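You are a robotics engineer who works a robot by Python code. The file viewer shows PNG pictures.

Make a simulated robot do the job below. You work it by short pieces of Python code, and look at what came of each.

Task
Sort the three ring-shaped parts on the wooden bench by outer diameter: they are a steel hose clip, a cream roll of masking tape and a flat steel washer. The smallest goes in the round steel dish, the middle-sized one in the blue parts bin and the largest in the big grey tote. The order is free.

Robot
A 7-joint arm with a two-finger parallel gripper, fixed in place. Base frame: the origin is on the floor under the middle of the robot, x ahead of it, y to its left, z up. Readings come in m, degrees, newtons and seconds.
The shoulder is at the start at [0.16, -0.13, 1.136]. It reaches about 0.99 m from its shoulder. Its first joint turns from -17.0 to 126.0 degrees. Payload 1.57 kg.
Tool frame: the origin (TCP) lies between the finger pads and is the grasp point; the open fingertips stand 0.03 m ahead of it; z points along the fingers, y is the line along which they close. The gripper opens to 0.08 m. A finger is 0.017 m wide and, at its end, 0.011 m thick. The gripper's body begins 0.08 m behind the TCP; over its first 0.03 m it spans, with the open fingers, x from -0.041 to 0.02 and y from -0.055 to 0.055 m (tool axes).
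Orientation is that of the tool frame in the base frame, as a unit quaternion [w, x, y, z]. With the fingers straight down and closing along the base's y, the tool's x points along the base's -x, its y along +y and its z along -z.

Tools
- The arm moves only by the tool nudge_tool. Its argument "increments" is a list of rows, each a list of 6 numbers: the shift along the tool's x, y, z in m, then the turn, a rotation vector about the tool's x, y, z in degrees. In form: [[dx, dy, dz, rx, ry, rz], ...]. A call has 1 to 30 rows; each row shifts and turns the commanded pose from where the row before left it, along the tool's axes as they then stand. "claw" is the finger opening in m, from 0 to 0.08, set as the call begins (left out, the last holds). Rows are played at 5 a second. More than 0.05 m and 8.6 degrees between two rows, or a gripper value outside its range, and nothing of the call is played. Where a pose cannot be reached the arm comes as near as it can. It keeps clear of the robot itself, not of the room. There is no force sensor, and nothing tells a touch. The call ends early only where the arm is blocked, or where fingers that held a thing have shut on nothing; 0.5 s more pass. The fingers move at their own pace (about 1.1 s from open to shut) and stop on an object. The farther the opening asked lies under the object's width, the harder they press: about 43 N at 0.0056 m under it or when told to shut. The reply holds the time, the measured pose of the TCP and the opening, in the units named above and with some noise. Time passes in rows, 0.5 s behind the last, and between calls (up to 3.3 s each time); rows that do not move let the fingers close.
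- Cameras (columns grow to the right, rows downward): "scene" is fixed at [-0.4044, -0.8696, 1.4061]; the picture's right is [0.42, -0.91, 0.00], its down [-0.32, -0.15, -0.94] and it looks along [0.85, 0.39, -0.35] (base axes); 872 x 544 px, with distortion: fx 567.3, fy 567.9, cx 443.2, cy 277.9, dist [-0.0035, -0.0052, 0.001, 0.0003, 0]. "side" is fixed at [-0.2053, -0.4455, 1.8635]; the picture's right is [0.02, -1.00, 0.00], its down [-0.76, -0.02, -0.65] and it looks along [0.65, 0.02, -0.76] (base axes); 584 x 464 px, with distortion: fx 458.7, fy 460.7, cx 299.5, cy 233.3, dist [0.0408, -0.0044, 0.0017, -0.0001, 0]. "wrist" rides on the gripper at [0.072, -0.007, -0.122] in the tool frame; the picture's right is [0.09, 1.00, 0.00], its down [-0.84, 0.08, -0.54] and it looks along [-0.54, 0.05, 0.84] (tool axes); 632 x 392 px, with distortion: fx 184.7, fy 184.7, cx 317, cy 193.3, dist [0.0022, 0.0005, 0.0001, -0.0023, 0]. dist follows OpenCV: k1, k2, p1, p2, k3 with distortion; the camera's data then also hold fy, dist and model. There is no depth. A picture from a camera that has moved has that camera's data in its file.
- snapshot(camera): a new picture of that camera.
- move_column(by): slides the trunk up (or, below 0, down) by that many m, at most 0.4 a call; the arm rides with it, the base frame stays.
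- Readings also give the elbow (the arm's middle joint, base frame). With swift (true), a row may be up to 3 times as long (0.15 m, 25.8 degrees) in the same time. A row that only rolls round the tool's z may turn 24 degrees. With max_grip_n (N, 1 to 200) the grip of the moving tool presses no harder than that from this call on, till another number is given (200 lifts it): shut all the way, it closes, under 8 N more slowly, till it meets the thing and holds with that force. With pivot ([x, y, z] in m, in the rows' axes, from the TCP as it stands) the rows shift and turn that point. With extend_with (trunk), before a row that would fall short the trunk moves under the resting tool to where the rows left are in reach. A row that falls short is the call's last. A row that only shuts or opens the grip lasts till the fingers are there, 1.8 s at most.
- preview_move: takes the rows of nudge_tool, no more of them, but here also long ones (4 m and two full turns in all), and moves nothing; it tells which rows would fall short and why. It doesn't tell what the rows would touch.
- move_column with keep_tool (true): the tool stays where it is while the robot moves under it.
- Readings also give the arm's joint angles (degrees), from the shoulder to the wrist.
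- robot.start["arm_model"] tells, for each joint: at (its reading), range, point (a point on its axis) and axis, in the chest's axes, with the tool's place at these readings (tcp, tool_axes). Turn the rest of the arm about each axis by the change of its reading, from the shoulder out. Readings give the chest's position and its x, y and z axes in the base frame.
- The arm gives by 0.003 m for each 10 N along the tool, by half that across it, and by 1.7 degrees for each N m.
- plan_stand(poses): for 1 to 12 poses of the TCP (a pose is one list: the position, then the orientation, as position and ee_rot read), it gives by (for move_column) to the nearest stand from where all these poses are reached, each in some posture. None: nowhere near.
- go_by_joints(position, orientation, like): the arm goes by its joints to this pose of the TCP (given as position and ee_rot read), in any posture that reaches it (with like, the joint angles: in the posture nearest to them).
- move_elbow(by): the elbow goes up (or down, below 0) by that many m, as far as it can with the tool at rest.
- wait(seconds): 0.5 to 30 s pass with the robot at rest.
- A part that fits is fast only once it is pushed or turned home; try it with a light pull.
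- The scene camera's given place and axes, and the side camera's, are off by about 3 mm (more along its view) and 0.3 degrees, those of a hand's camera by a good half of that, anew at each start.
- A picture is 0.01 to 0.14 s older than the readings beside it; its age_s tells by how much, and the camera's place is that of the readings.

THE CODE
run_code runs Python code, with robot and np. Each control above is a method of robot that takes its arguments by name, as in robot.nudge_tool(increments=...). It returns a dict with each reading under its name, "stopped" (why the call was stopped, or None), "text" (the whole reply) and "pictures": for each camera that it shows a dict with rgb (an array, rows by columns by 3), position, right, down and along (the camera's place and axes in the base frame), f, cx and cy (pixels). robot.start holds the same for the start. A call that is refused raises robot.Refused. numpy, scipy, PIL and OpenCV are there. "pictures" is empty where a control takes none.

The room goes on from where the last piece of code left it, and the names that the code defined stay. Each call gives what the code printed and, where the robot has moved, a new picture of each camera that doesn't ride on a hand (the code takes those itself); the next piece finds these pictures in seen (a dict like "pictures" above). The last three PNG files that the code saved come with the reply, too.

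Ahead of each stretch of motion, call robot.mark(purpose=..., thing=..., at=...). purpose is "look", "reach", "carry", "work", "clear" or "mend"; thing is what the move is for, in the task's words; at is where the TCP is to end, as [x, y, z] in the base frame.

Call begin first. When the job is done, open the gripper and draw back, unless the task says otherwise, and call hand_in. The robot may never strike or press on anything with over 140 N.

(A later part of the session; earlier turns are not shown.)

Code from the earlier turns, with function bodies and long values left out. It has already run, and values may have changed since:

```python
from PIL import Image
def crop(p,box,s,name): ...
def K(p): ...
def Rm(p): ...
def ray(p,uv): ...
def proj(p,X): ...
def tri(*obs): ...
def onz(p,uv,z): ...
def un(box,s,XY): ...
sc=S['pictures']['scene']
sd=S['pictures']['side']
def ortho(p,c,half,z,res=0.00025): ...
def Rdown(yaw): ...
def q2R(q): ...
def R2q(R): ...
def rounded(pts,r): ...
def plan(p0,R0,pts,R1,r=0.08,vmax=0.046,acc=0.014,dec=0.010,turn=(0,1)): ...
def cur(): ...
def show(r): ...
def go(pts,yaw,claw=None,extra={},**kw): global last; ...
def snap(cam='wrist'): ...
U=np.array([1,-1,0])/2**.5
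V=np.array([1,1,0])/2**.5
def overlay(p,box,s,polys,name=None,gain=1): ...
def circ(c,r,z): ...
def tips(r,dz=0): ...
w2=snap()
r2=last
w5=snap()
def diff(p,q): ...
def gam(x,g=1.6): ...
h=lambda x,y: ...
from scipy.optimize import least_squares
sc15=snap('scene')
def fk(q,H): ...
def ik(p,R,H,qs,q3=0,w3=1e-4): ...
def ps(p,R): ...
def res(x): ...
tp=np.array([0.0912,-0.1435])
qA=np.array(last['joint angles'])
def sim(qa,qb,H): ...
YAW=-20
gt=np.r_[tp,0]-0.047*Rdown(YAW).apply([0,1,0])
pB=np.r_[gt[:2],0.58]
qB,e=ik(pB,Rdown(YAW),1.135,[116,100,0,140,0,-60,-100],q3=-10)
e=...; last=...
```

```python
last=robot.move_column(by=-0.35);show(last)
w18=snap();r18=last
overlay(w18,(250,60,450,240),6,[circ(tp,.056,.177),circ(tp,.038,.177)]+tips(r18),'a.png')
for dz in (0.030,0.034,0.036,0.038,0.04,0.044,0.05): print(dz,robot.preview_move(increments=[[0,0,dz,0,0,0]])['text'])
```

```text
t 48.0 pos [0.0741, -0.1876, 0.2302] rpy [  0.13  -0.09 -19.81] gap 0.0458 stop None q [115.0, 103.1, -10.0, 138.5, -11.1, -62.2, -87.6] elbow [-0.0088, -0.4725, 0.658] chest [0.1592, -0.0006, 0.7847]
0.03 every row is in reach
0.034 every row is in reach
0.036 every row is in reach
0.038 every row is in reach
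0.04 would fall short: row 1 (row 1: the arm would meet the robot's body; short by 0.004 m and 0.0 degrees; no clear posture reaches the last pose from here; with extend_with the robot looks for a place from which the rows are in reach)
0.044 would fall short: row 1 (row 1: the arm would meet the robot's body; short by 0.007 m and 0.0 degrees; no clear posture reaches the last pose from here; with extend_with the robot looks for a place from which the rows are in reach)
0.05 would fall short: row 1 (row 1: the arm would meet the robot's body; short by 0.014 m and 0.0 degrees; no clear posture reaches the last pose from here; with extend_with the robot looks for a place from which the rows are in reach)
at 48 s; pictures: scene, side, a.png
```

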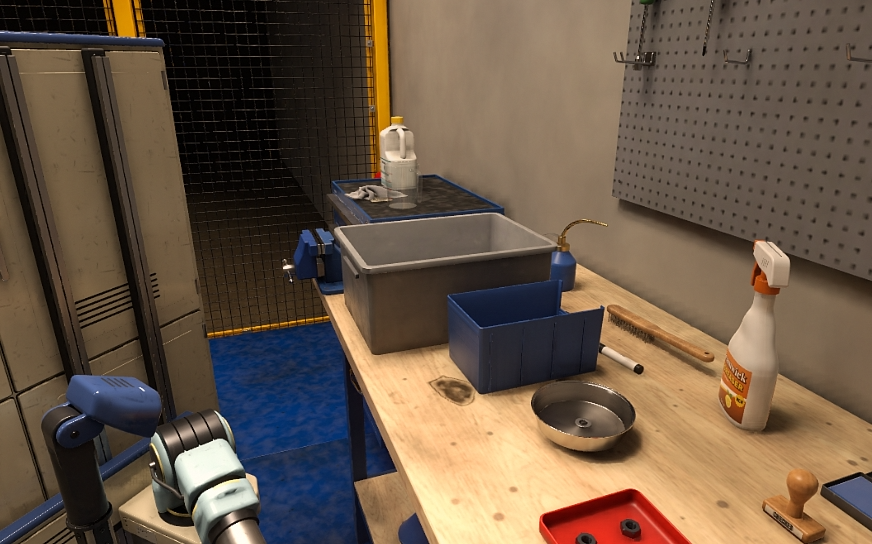

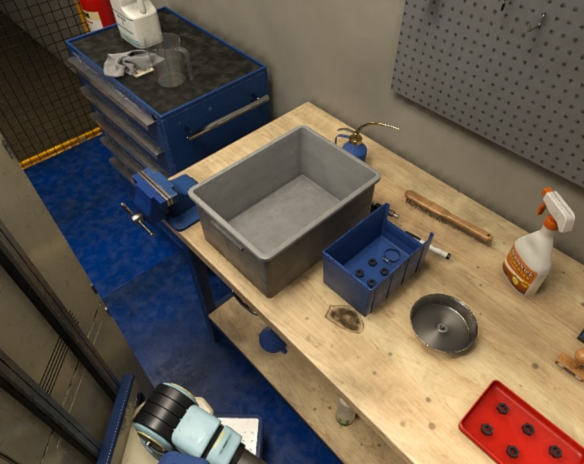

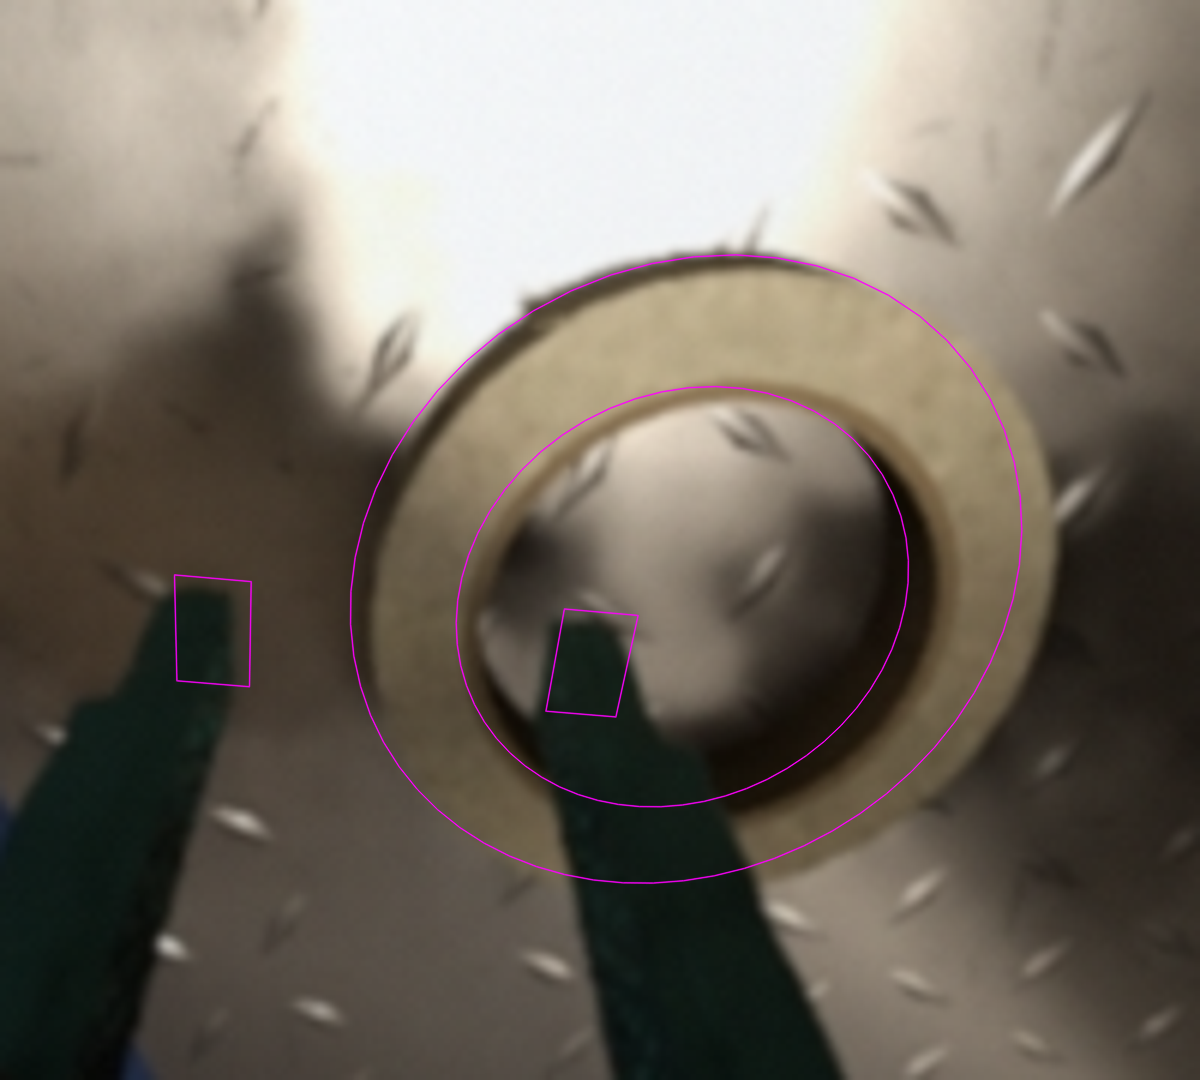

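```python
def fitring(p,uvs,x0,r=.056):
    f=lambda x:[np.linalg.norm(onz(p,uv,x[2])[:2]-x[:2])-r for uv in uvs]
    s=least_squares(f,x0);return s.x,np.std(s.fun)
o18=[un((250,60),6,q) for q in [(372,620),(400,495),(470,385),(600,293),(740,267),(880,285),(990,360),(1050,480),(1052,590),(1000,715),(900,815),(780,878),(520,862),(430,790),(382,700)]]
t18,e=fitring(w18,o18,[.09,-.14,.18]);print(t18,e,'cam',w18['position'],'cam above top',w18['position'][2]-t18[2])
o2=[un((190,70),3,q) for q in [(2,195),(60,112),(170,80),(290,112),(375,190),(415,290),(400,380),(340,445),(270,466),(110,430),(30,350)]]
t2,e=fitring(w2,o2,[.237,-.559,.92]);print(t2,e,'cam',w2['position'],'cam above top',w2['position'][2]-t2[2])
zt=w18['position'][2]-0.1505
F=np.mean([onz(w18,un((230,90),7,q),zt) for q in [(391,478),(391,600),(805,516),(783,632)]],0)
R=q2R(r18['ee_rot']);print('finger mid',F,'tape in tool',R.inv().apply(t18-F))
F2=np.mean([onz(w2,un((230,90),7,q),w2['position'][2]-0.1505) for q in [(391,478),(391,600),(805,516),(783,632)]],0)
print('first grip: tape in tool',q2R(r2['ee_rot']).inv().apply(t2-F2))
```

```text
[ 0.0925 -0.1399  0.1807] 0.00038076730144288504 cam [ 0.0059 -0.1697  0.3522] cam above top 0.17149058109624296
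[ 0.2383 -0.5593  0.9193] 0.0006444335415165259 cam [ 0.2141 -0.4804  1.0554] cam above top 0.13607646017256914
finger mid [ 0.0746 -0.1898  0.2017] tape in tool [0.0001 0.053  0.0211]
first grip: tape in tool [-0.0016 -0.0437 -0.0145]
at 48 s; pictures: none, as the robot has not moved
```

```python
rows=[[0,0.002,0.005,0,0,0],[0,0.003,0.011,0,0,0],[0,0.0012,0.011,0,0,0],[0,0,0.007,0,0,0],[0,0,0.0025,0,0,0]]
print(robot.preview_move(increments=rows)['text'])
last=robot.nudge_tool(increments=rows);show(last)
w19=snap();r19=last
if last['stopped'] is None and last['position'][2]<0.197:
    last=robot.nudge_tool(increments=[[0]*6],claw=0.0);show(last)
w20=snap();r20=last
Image.fromarray(np.hstack([overlay(w19,(270,90,470,260),4,[],None,1.4),overlay(w20,(270,90,470,260),4,[],None,1.4)])).save('a.png')
```

```text
every row is in reach
t 49.2 pos [0.0768, -0.1821, 0.1949] rpy [  0.13  -0.09 -19.81] gap 0.0458 stop None q [111.4, 108.1, -10.4, 132.8, -11.3, -61.7, -82.9] elbow [0.0171, -0.4739, 0.622] chest [0.1592, -0.0006, 0.7844]
t 50.1 pos [0.0767, -0.1824, 0.1949] rpy [  0.02  -0.11 -19.81] gap 0.0168 stop None q [111.3, 108.1, -10.4, 132.8, -11.2, -61.7, -82.9] elbow [0.0192, -0.4713, 0.6227] chest [0.1592, -0.0006, 0.7844]
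at 50 s; pictures: scene, side, a.png
```

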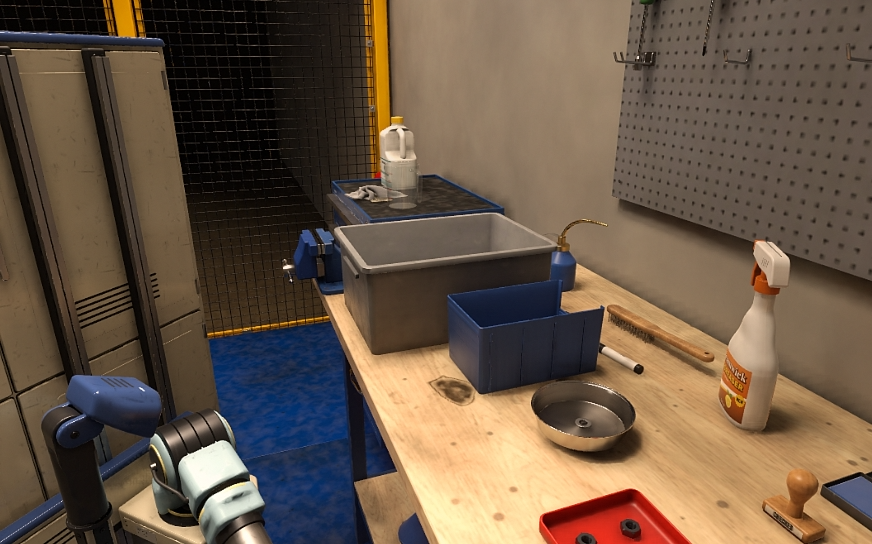

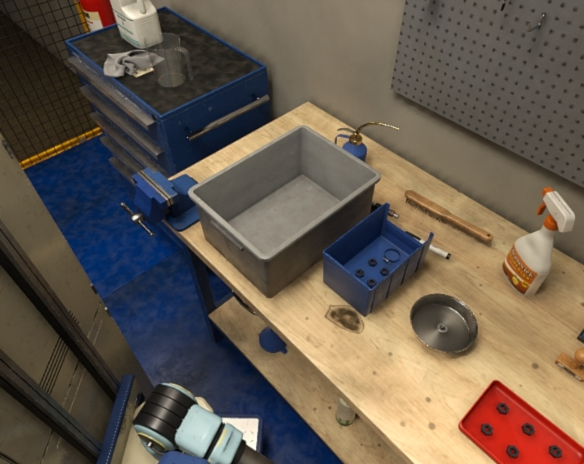

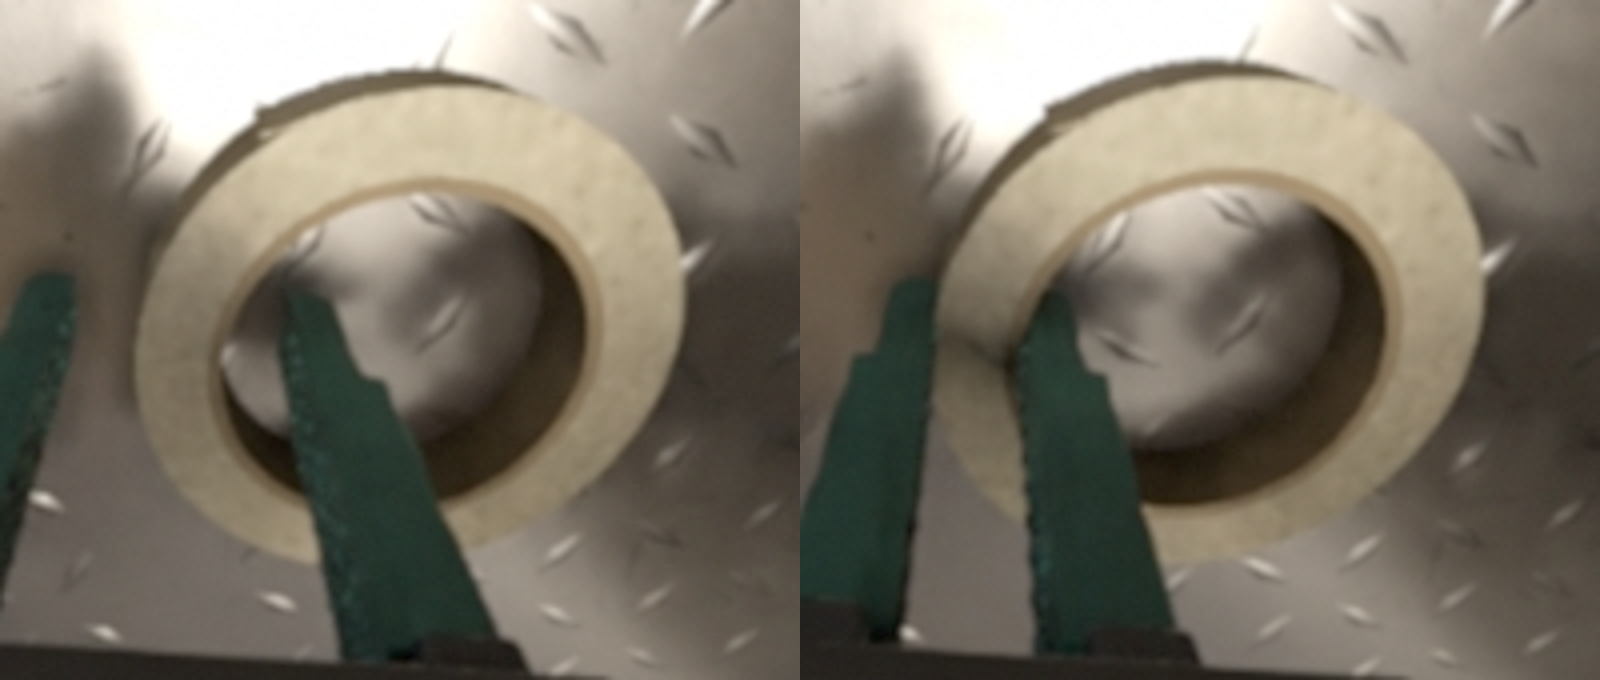

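```python
robot.mark(purpose='mend',thing='cream roll of masking tape',at=[0.077,-0.182,0.215])
last=robot.move_column(by=0.02);show(last)
w21=snap()
last=robot.wait(seconds=1.5);show(last)
w22=snap()
ims=[overlay(x,(270,90,470,260),4,[],None,1.4) for x in (w20,w21,w22)]
Image.fromarray(np.vstack([np.hstack(ims[:2]),np.hstack([ims[2],np.clip(128+2*(ims[2].astype(int)-ims[1]),0,255).astype(np.uint8)])])).save('a.png')
```

```text
t 50.9 pos [0.0771, -0.1816, 0.2157] rpy [  0.02  -0.11 -19.81] gap 0.0169 stop None q [111.6, 108.2, -10.3, 132.7, -11.1, -61.6, -83.2] elbow [0.0154, -0.473, 0.6454] chest [0.1591, -0.0009, 0.8067]
t 52.4 pos [0.0771, -0.1816, 0.2156] rpy [  0.02  -0.11 -19.81] gap 0.0169 stop None q [111.6, 108.1, -10.3, 132.7, -11.2, -61.6, -83.2] elbow [0.0154, -0.473, 0.6454] chest [0.1602, 0.0007, 0.8044]
at 52 s; pictures: scene, side, a.png
```

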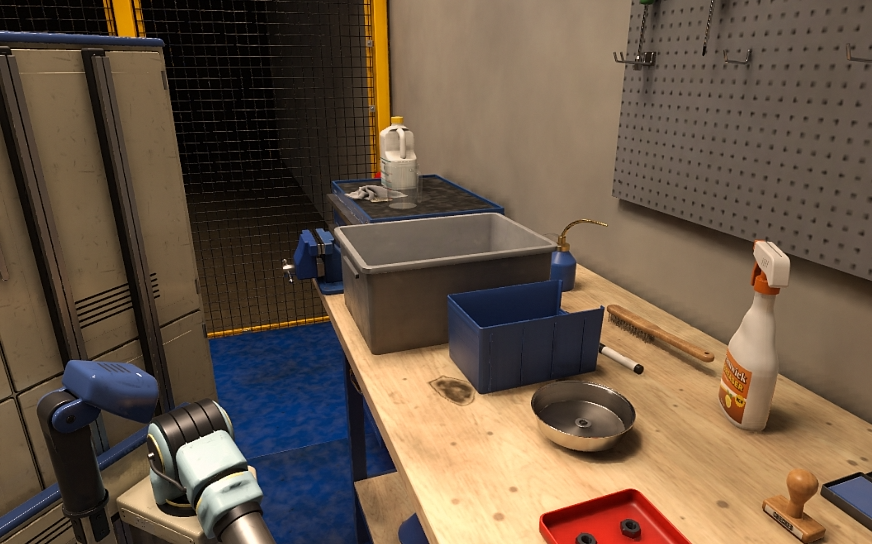

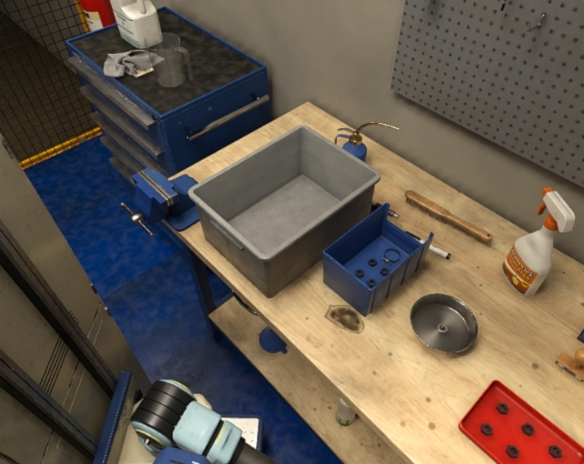

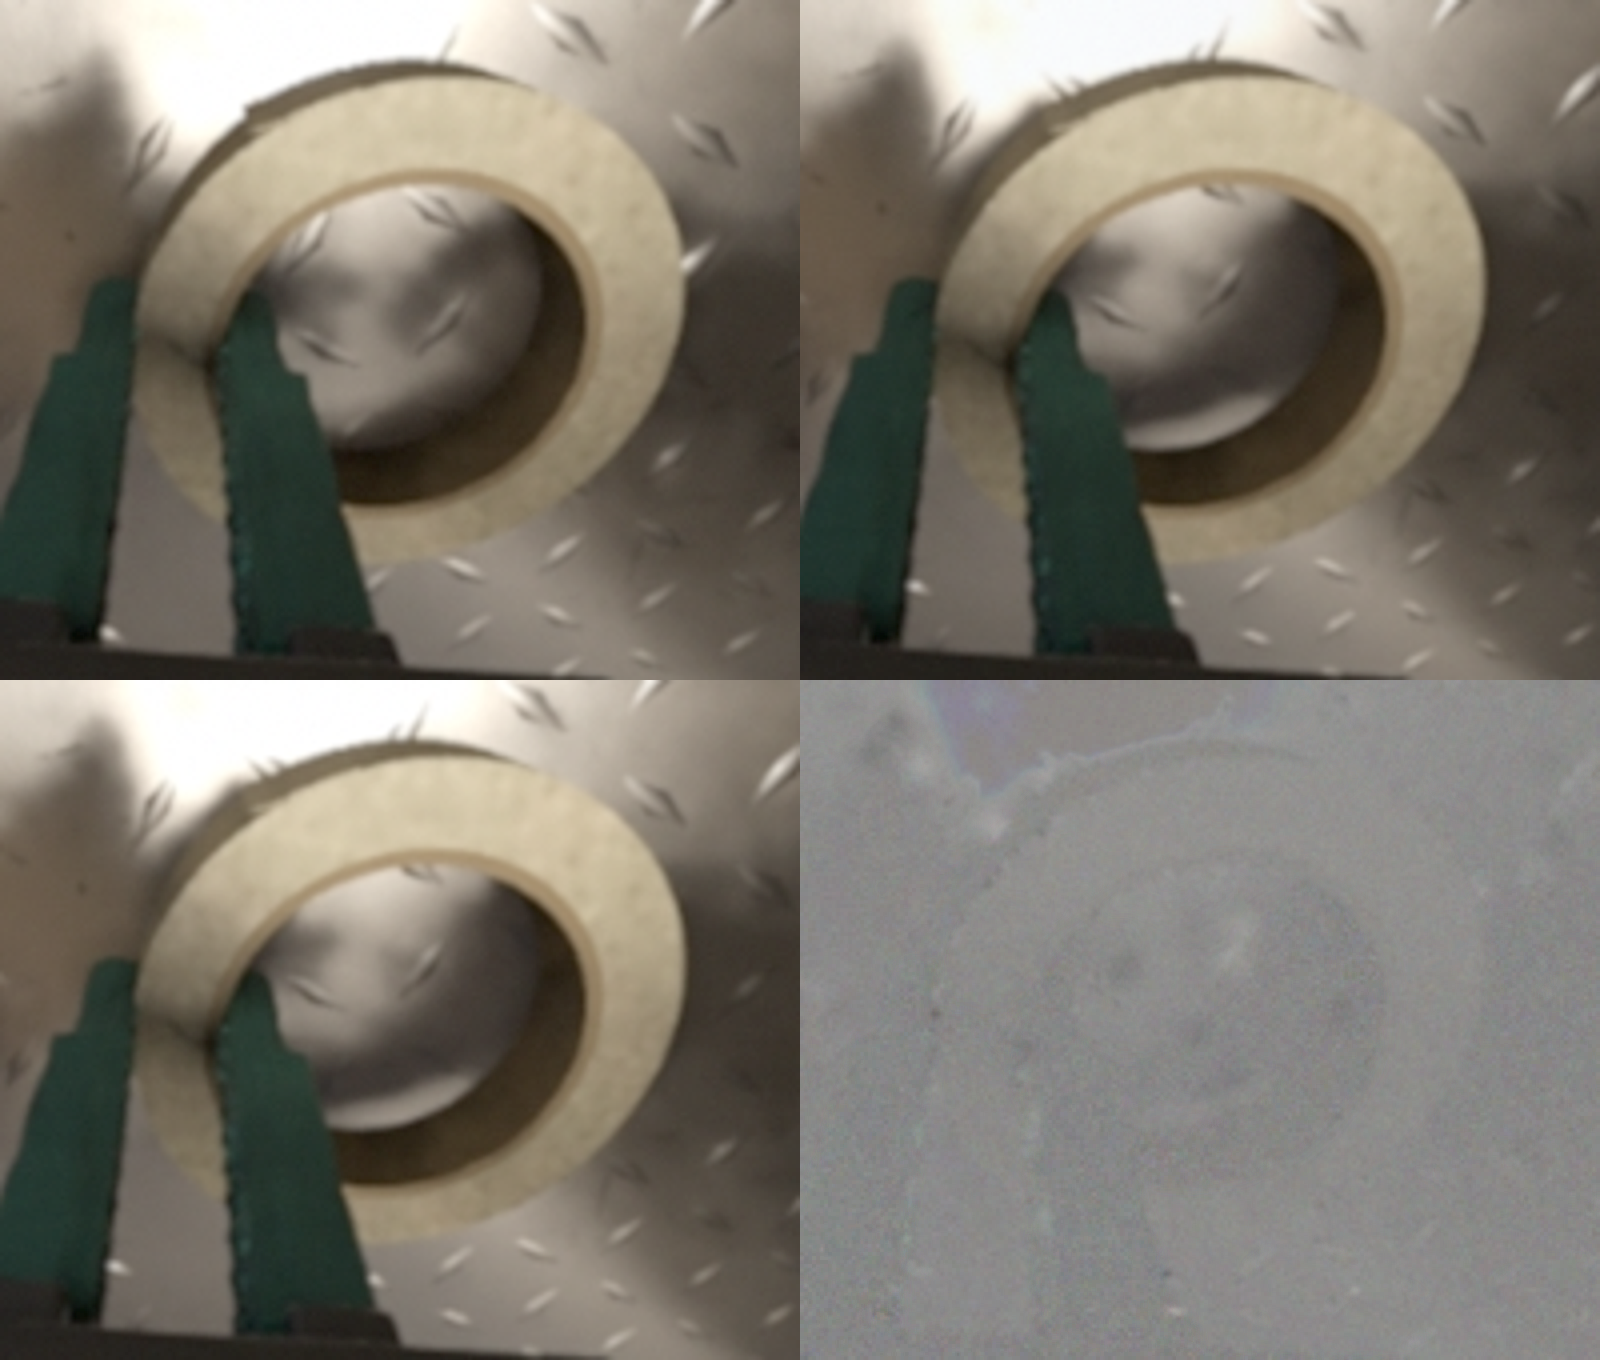

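```python
robot.mark(purpose='carry',thing='cream roll of masking tape',at=[0.585,-0.40,0.948])
last=robot.move_column(by=0.33);show(last)
w23=snap()
Image.fromarray(np.hstack([overlay(x,(270,90,470,260),4,[],None,1.4) for x in (w22,w23)])).save('a.png')
qa=np.array(last['joint angles'])
pA=np.array([0.03,-0.54,1.17])
qA2,e=ik(pA,Rdown(-30),1.135,[100,15,-10,110,5,55,-75],q3=-10);print(qA2,e)
sim(qa,qA2,1.135)
```

```text
t 57.0 pos [0.0779, -0.1824, 0.5439] rpy [  0.02  -0.11 -19.81] gap 0.0169 stop None q [111.6, 108.1, -10.2, 132.8, -11.1, -61.7, -83.3] elbow [0.0182, -0.4729, 0.9717] chest [0.1581, -0.0001, 1.1355]
[ 98.5308   8.2846 -10.0001 109.8537   1.6167  61.9744 -79.1856] 1.2967827089960724e-09
0.0 tcp [ 0.077 -0.183  0.545] U 0.184 dev 0.0 tilt 0.1 elbow U,z 0.346 0.974 wrist [ 0.077 -0.183  0.77 ]
0.1 tcp [ 0.042 -0.249  0.555] U 0.206 dev 0.062 tilt 2.6 elbow U,z 0.363 1.04 wrist [ 0.052 -0.252  0.78 ]
0.2 tcp [ 0.011 -0.316  0.58 ] U 0.231 dev 0.115 tilt 5.0 elbow U,z 0.376 1.11 wrist [ 0.03  -0.322  0.804]
0.3 tcp [-0.014 -0.382  0.62 ] U 0.26 dev 0.157 tilt 6.9 elbow U,z 0.384 1.18 wrist [ 0.013 -0.389  0.843]
0.4 tcp [-0.03  -0.441  0.674] U 0.291 dev 0.185 tilt 8.1 elbow U,z 0.385 1.249 wrist [ 0.    -0.45   0.896]
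0.5 tcp [-0.039 -0.493  0.74 ] U 0.321 dev 0.197 tilt 8.6 elbow U,z 0.38 1.315 wrist [-0.006 -0.502  0.962]
0.6 tcp [-0.039 -0.533  0.816] U 0.349 dev 0.191 tilt 8.3 elbow U,z 0.368 1.375 wrist [-0.008 -0.542  1.039]
0.7 tcp [-0.031 -0.56   0.901] U 0.374 dev 0.169 tilt 7.1 elbow U,z 0.35 1.428 wrist [-0.004 -0.567  1.124]
0.8 tcp [-0.016 -0.571  0.99 ] U 0.392 dev 0.128 tilt 5.3 elbow U,z 0.325 1.472 wrist [ 0.004 -0.576  1.214]
0.9 tcp [ 0.005 -0.564  1.081] U 0.403 dev 0.072 tilt 2.9 elbow U,z 0.293 1.506 wrist [ 0.016 -0.567  1.305]
1.0 tcp [ 0.03 -0.54  1.17] U 0.403 dev 0.0 tilt nan elbow U,z 0.257 1.528 wrist [ 0.03  -0.54   1.395]
at 57 s; pictures: scene, side, a.png
```

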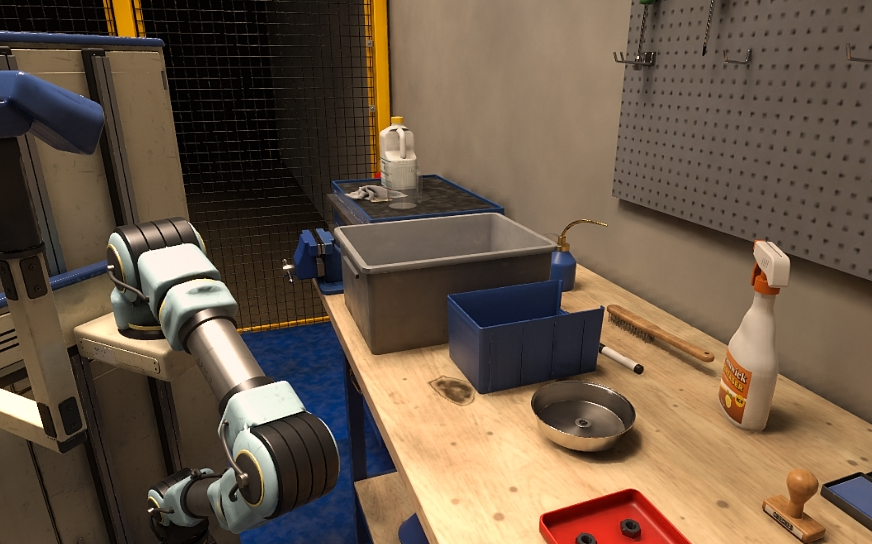

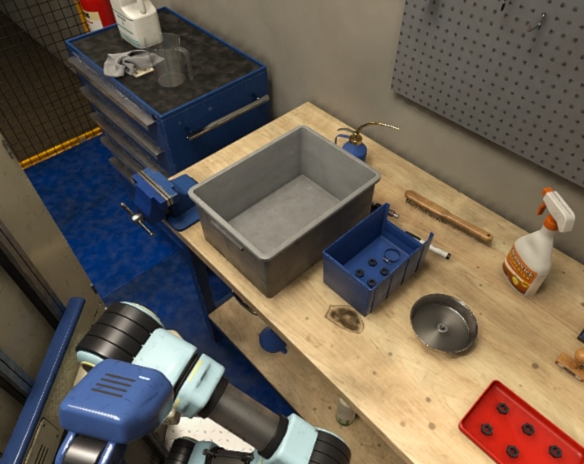

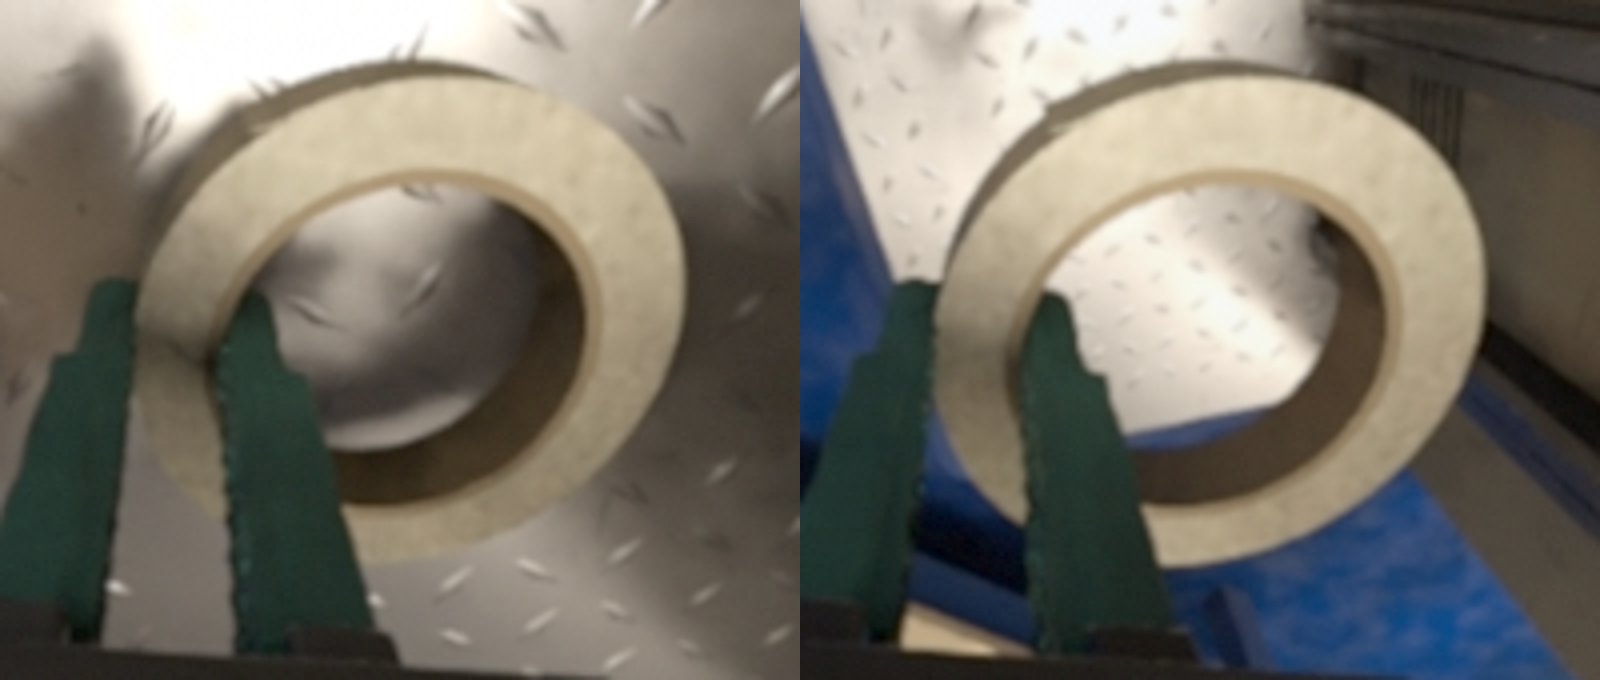

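```python
pA=np.array([0.02,-0.53,1.04])
qA2,e=ik(pA,Rdown(-25),1.135,[100,15,-10,110,5,55,-75],q3=-10);print(qA2,e)
sim(qa,qA2,1.135)
try:
    last=robot.go_by_joints(position=[float(x) for x in pA],orientation=[float(x) for x in R2q(Rdown(-25))],like=[float(x) for x in qA2]);show(last)
    w24=snap()
    Image.fromarray(np.hstack([overlay(x,(270,90,470,260),4,[],None,1.2) for x in (w22,w24)])).save('a.png')
    tt=0.70*U+0.14*V;print(tt)
    pts=[(0.27,-0.52,1.18),(tt[0],tt[1],1.19),(tt[0],tt[1],0.975)]
    kw=dict(r=[0.13,0.08],vmax=0.036,acc=0.007,dec=0.006,turn=(0,0.7))
    rows,Ps=plan(*cur(),pts,Rdown(-35),**kw);print(len(rows));print(np.c_[Ps@U,Ps@V,Ps[:,2]])
    print(robot.preview_move(increments=rows+[[0,0,.04,0,0,0]])['text'])
except robot.Refused as e: print('refused',e)
```

```text
[100.6584  17.7129  -9.9999 121.232    4.5751  41.3767 -88.6258] 7.865433007515581e-09
0.0 tcp [ 0.077 -0.183  0.545] U 0.184 dev 0.0 tilt 0.1 elbow U,z 0.346 0.974 wrist [ 0.077 -0.183  0.77 ]
0.1 tcp [ 0.046 -0.239  0.557] U 0.201 dev 0.047 tilt 2.6 elbow U,z 0.361 1.034 wrist [ 0.056 -0.242  0.782]
0.2 tcp [ 0.019 -0.294  0.58 ] U 0.221 dev 0.086 tilt 4.9 elbow U,z 0.373 1.097 wrist [ 0.037 -0.3    0.804]
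0.3 tcp [-0.003 -0.348  0.614] U 0.244 dev 0.116 tilt 6.7 elbow U,z 0.38 1.16 wrist [ 0.022 -0.355  0.837]
0.4 tcp [-0.019 -0.397  0.656] U 0.267 dev 0.134 tilt 7.9 elbow U,z 0.383 1.224 wrist [ 0.011 -0.406  0.879]
0.5 tcp [-0.028 -0.441  0.708] U 0.292 dev 0.141 tilt 8.4 elbow U,z 0.381 1.284 wrist [ 0.004 -0.45   0.93 ]
0.6 tcp [-0.03  -0.478  0.766] U 0.316 dev 0.136 tilt 8.1 elbow U,z 0.373 1.342 wrist [ 0.    -0.487  0.989]
0.7 tcp [-0.026 -0.506  0.83 ] U 0.339 dev 0.119 tilt 7.1 elbow U,z 0.36 1.394 wrist [ 0.001 -0.514  1.053]
0.8 tcp [-0.016 -0.525  0.898] U 0.36 dev 0.09 tilt 5.3 elbow U,z 0.341 1.44 wrist [ 0.004 -0.531  1.122]
0.9 tcp [-0.    -0.533  0.968] U 0.377 dev 0.05 tilt 2.9 elbow U,z 0.318 1.478 wrist [ 0.011 -0.537  1.193]
1.0 tcp [ 0.02 -0.53  1.04] U 0.389 dev 0.0 tilt nan elbow U,z 0.289 1.507 wrist [ 0.02  -0.53   1.265]
t 61.4 pos [0.0192, -0.5293, 1.0401] rpy [  0.16  -0.2  -25.07] gap 0.0169 stop None q [101.9, 17.8, -8.9, 121.0, 4.4, 41.5, -88.5] elbow [0.1203, -0.285, 1.5075] chest [0.1592, -0.0009, 1.1358]
[ 0.594 -0.396  0.   ]
28
[[ 0.3878 -0.3607  1.0401]
 [ 0.3904 -0.358   1.0422]
 [ 0.397  -0.3509  1.0476]
 [ 0.4077 -0.3393  1.0564]
 [ 0.4226 -0.3233  1.0686]
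 [ 0.4416 -0.3028  1.0841]
 [ 0.4629 -0.2799  1.1016]
 [ 0.4842 -0.2569  1.119 ]
 [ 0.5052 -0.2328  1.1352]
 [ 0.5255 -0.2068  1.1493]
 [ 0.5451 -0.1792  1.1611]
 [ 0.5637 -0.15    1.1705]
 [ 0.5812 -0.1195  1.1774]
 [ 0.5976 -0.0879  1.1818]
 [ 0.6127 -0.0555  1.1838]
 [ 0.6273 -0.0228  1.1849]
 [ 0.642   0.01    1.1859]
 [ 0.6566  0.0427  1.1869]
 [ 0.6712  0.0754  1.1876]
 [ 0.6854  0.1072  1.1802]
 [ 0.6959  0.1308  1.1563]
 [ 0.6998  0.1395  1.122 ]
 [ 0.7     0.14    1.0862]
 [ 0.7     0.14    1.0528]
 [ 0.7     0.14    1.0253]
 [ 0.7     0.14    1.0038]
 [ 0.7     0.14    0.9883]
 [ 0.7     0.14    0.9787]
 [ 0.7     0.14    0.975 ]]
every row is in reach
at 61 s; pictures: scene, side, a.png
```

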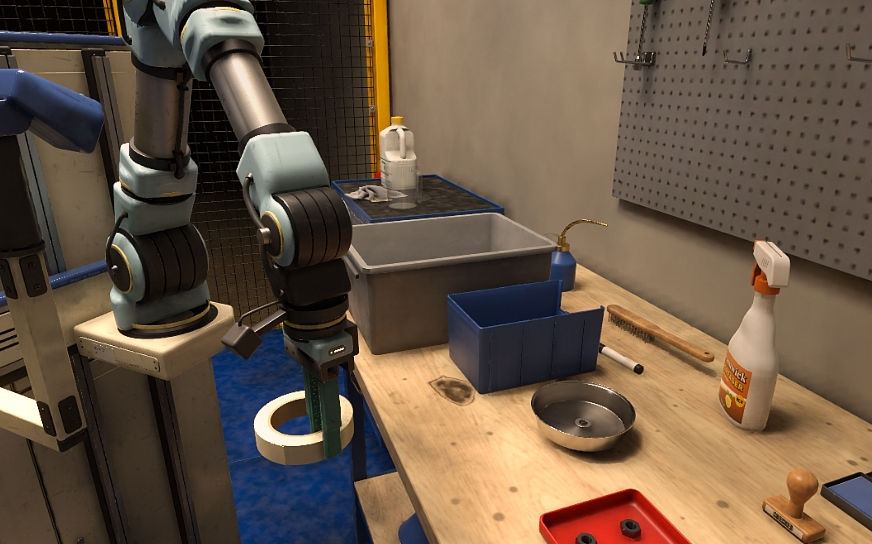

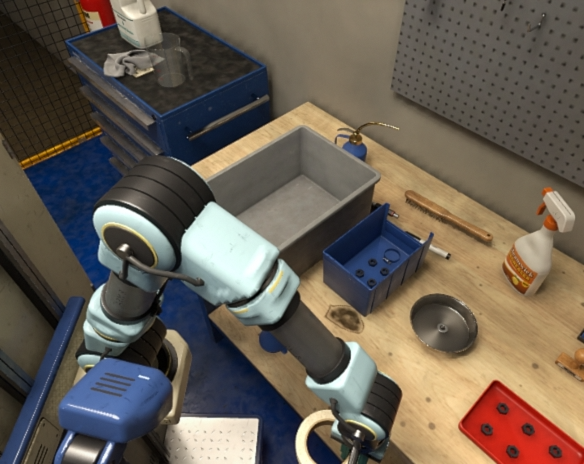

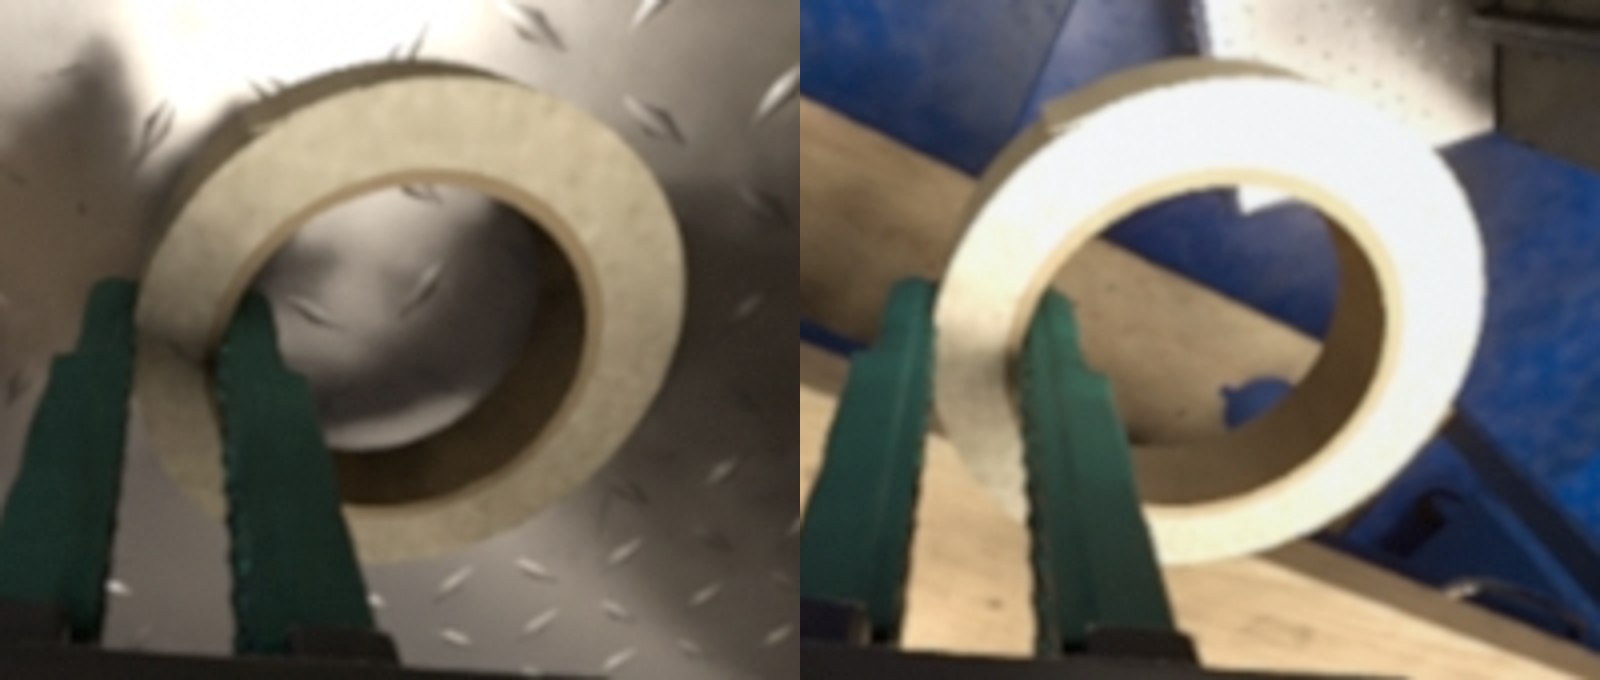

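```python
robot.mark(purpose='carry',thing='cream roll of masking tape',at=[float(tt[0]),float(tt[1]),0.944])
go(pts,-35,**kw)
w25=snap();r25=last
Image.fromarray(w25['rgb']).resize((1264,784),Image.BICUBIC).save('a.png')
```

```text
t 67.3 pos [0.5939, -0.3951, 0.973] rpy [ -0.18   0.18 -35.02] gap 0.0169 stop None q [42.1, 34.0, 14.0, 107.6, -12.4, 39.9, 14.1] elbow [0.3549, -0.2956, 1.4474] chest [0.1615, -0.0006, 1.136]
at 67 s; pictures: scene, side, a.png
```

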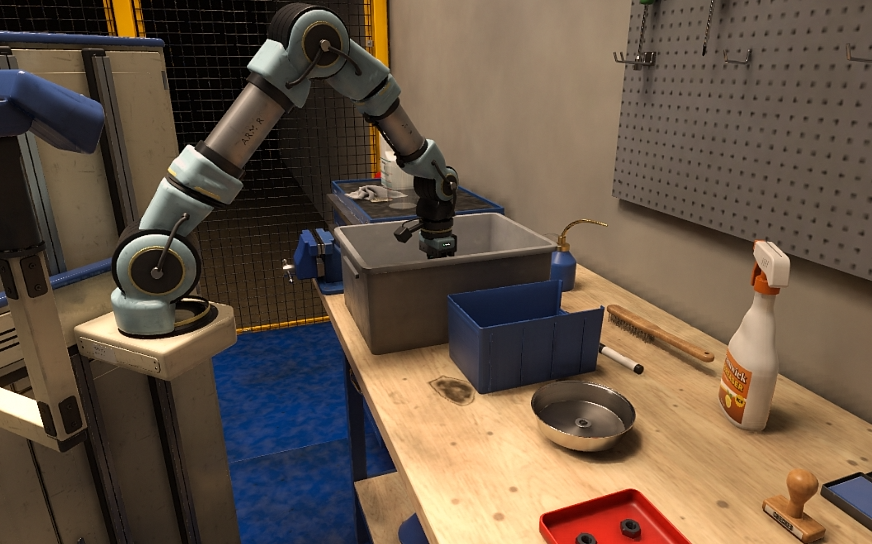

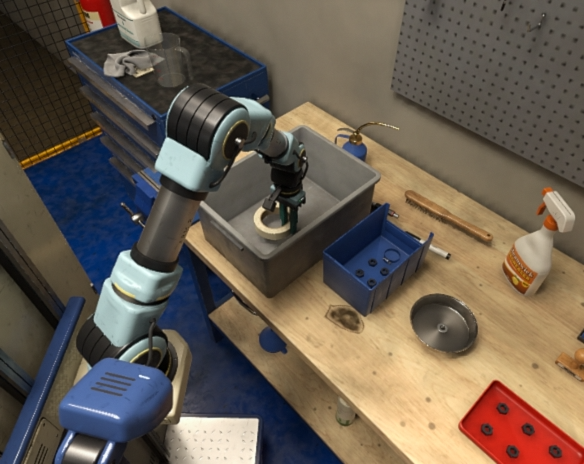

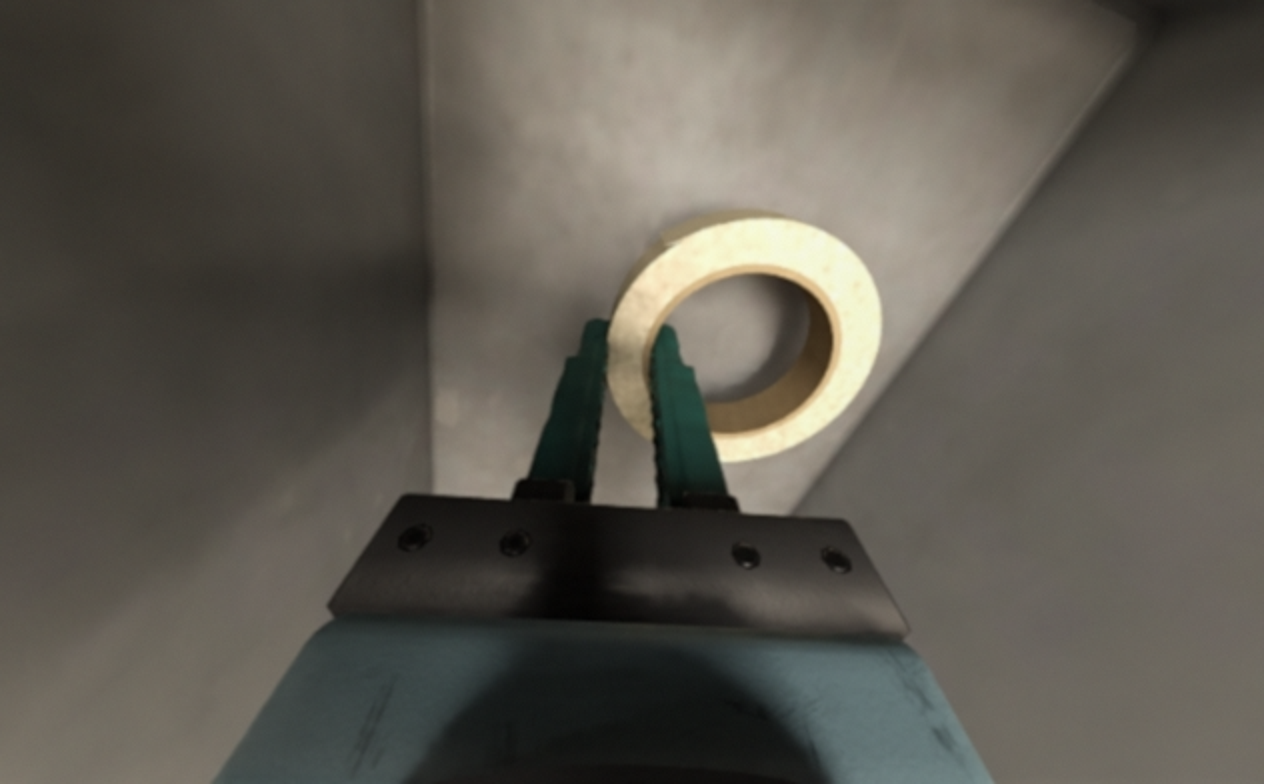

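```python
from scipy.optimize import brentq
def wid(p,l,r,z): return np.mean([onz(p,h(*q),z)@V for q in r])-np.mean([onz(p,h(*q),z)@V for q in l])
fz=brentq(lambda z:wid(w25,[(423,100),(430,300),(432,450)],[(1075,140),(940,318),(835,457)],z)-wid(w5,[(609,150),(606,290)],[(890,192),(820,370)],z),0.85,0.95)
print('floor',fz)
zt=float(np.clip(fz,0.902,0.908))+0.0385
p0=cur()[0]
go([(p0[0],p0[1],zt)],-35,acc=0.005,dec=0.003)
w26=snap()
robot.mark(purpose='clear',thing='cream roll of masking tape',at=[0.57,-0.37,1.24])
last=robot.nudge_tool(increments=[[0]*6],claw=0.05);show(last)
w27=snap()
Image.fromarray(np.hstack([overlay(x,(270,90,470,260),3,[],None,1.2) for x in (w25,w26,w27)])).save('a.png')
```

```text
floor 0.9073681079482078
t 68.9 pos [0.5954, -0.3957, 0.9452] rpy [ -0.18   0.18 -35.02] gap 0.0169 stop None q [41.2, 36.8, 13.0, 108.0, -13.3, 36.7, 14.9] elbow [0.3686, -0.3034, 1.4327] chest [0.1615, -0.0007, 1.136]
t 69.7 pos [0.5939, -0.3944, 0.9457] rpy [ -0.18   0.18 -35.02] gap 0.0497 stop None q [41.3, 36.7, 13.0, 108.2, -13.3, 36.7, 14.9] elbow [0.3693, -0.3028, 1.4368] chest [0.1615, -0.0006, 1.136]
at 70 s; pictures: scene, side, a.png
```

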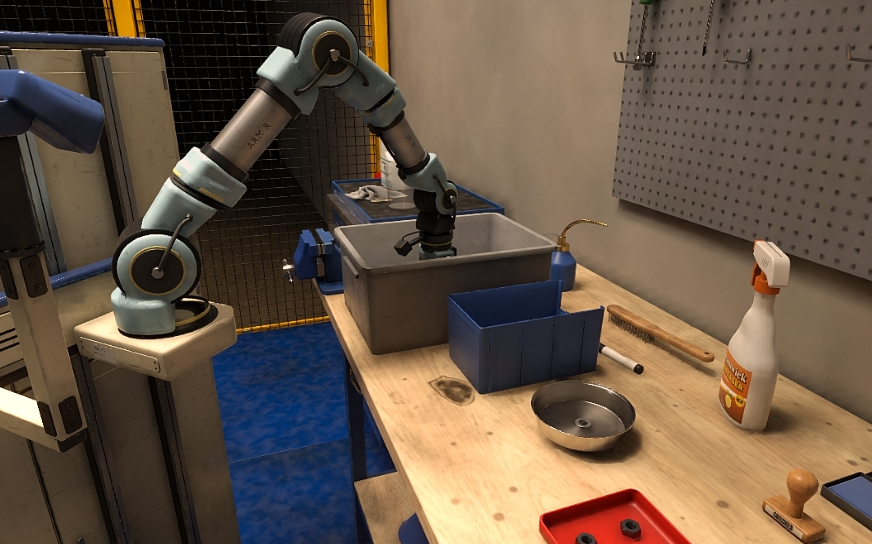

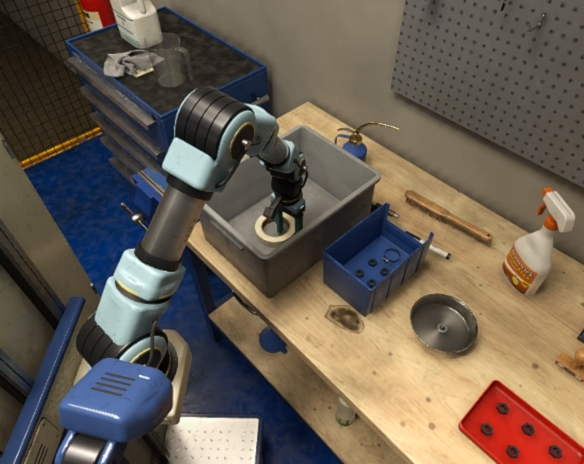

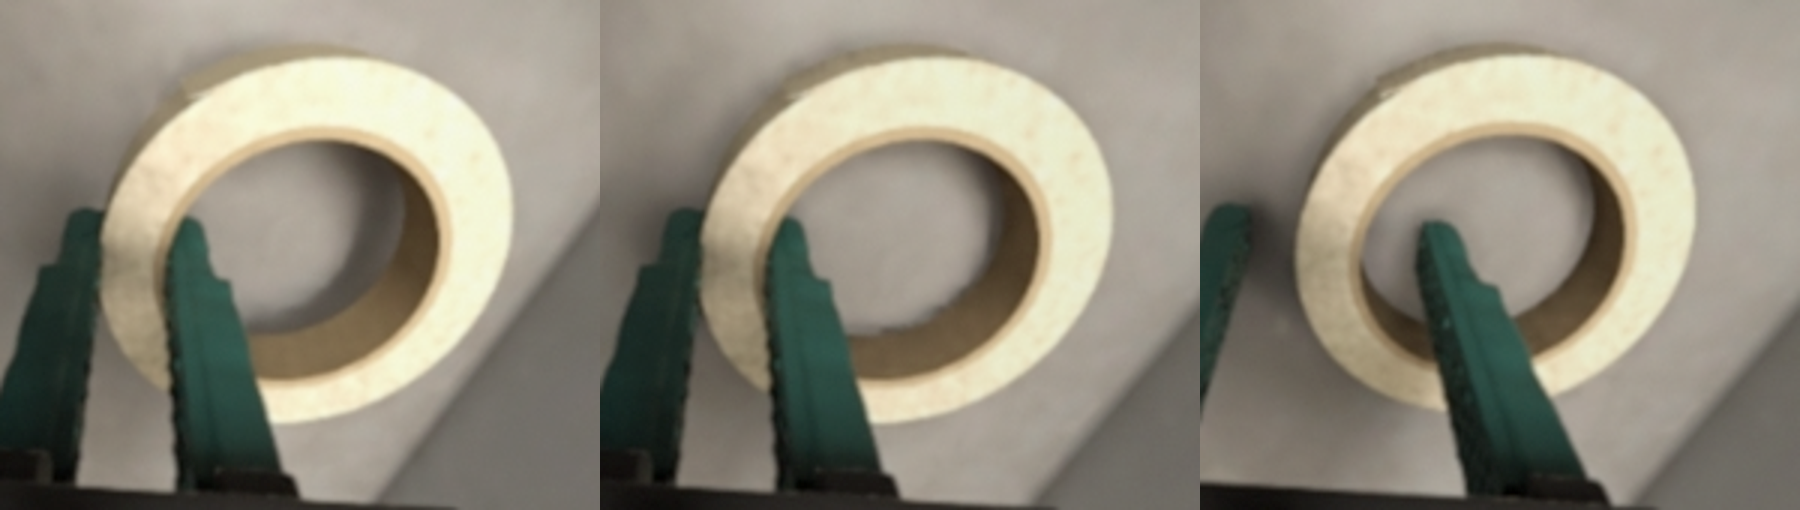

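```python
p0=cur()[0]
go([(p0[0],p0[1],1.15),(0.57,-0.37,1.24)],-35,r=0.05)
w28=snap();fs=snap('side');fc=snap('scene')
Image.fromarray(w28['rgb']).resize((1264,784),Image.BICUBIC).save('a.png')
overlay(fs,(180,120,520,420),3,[],'b.png',1.2)
Image.fromarray(np.hstack([diff(fc,sc)[80:],diff(fs,sd)])).save('c.png')
print('dish now',onz(fs,(442.5,328),.912))
```

```text
t 72.4 pos [0.5669, -0.3703, 1.2382] rpy [  0.25  -0.4  -34.91] gap 0.0497 stop None q [44.9, 11.7, 17.0, 94.4, -3.3, 74.1, 7.6] elbow [0.2525, -0.2055, 1.5203] chest [0.1614, -0.0005, 1.136]
dish now [ 0.3253 -0.7624  0.912 ]
at 72 s; pictures: scene, side, a.png, b.png, c.png
```

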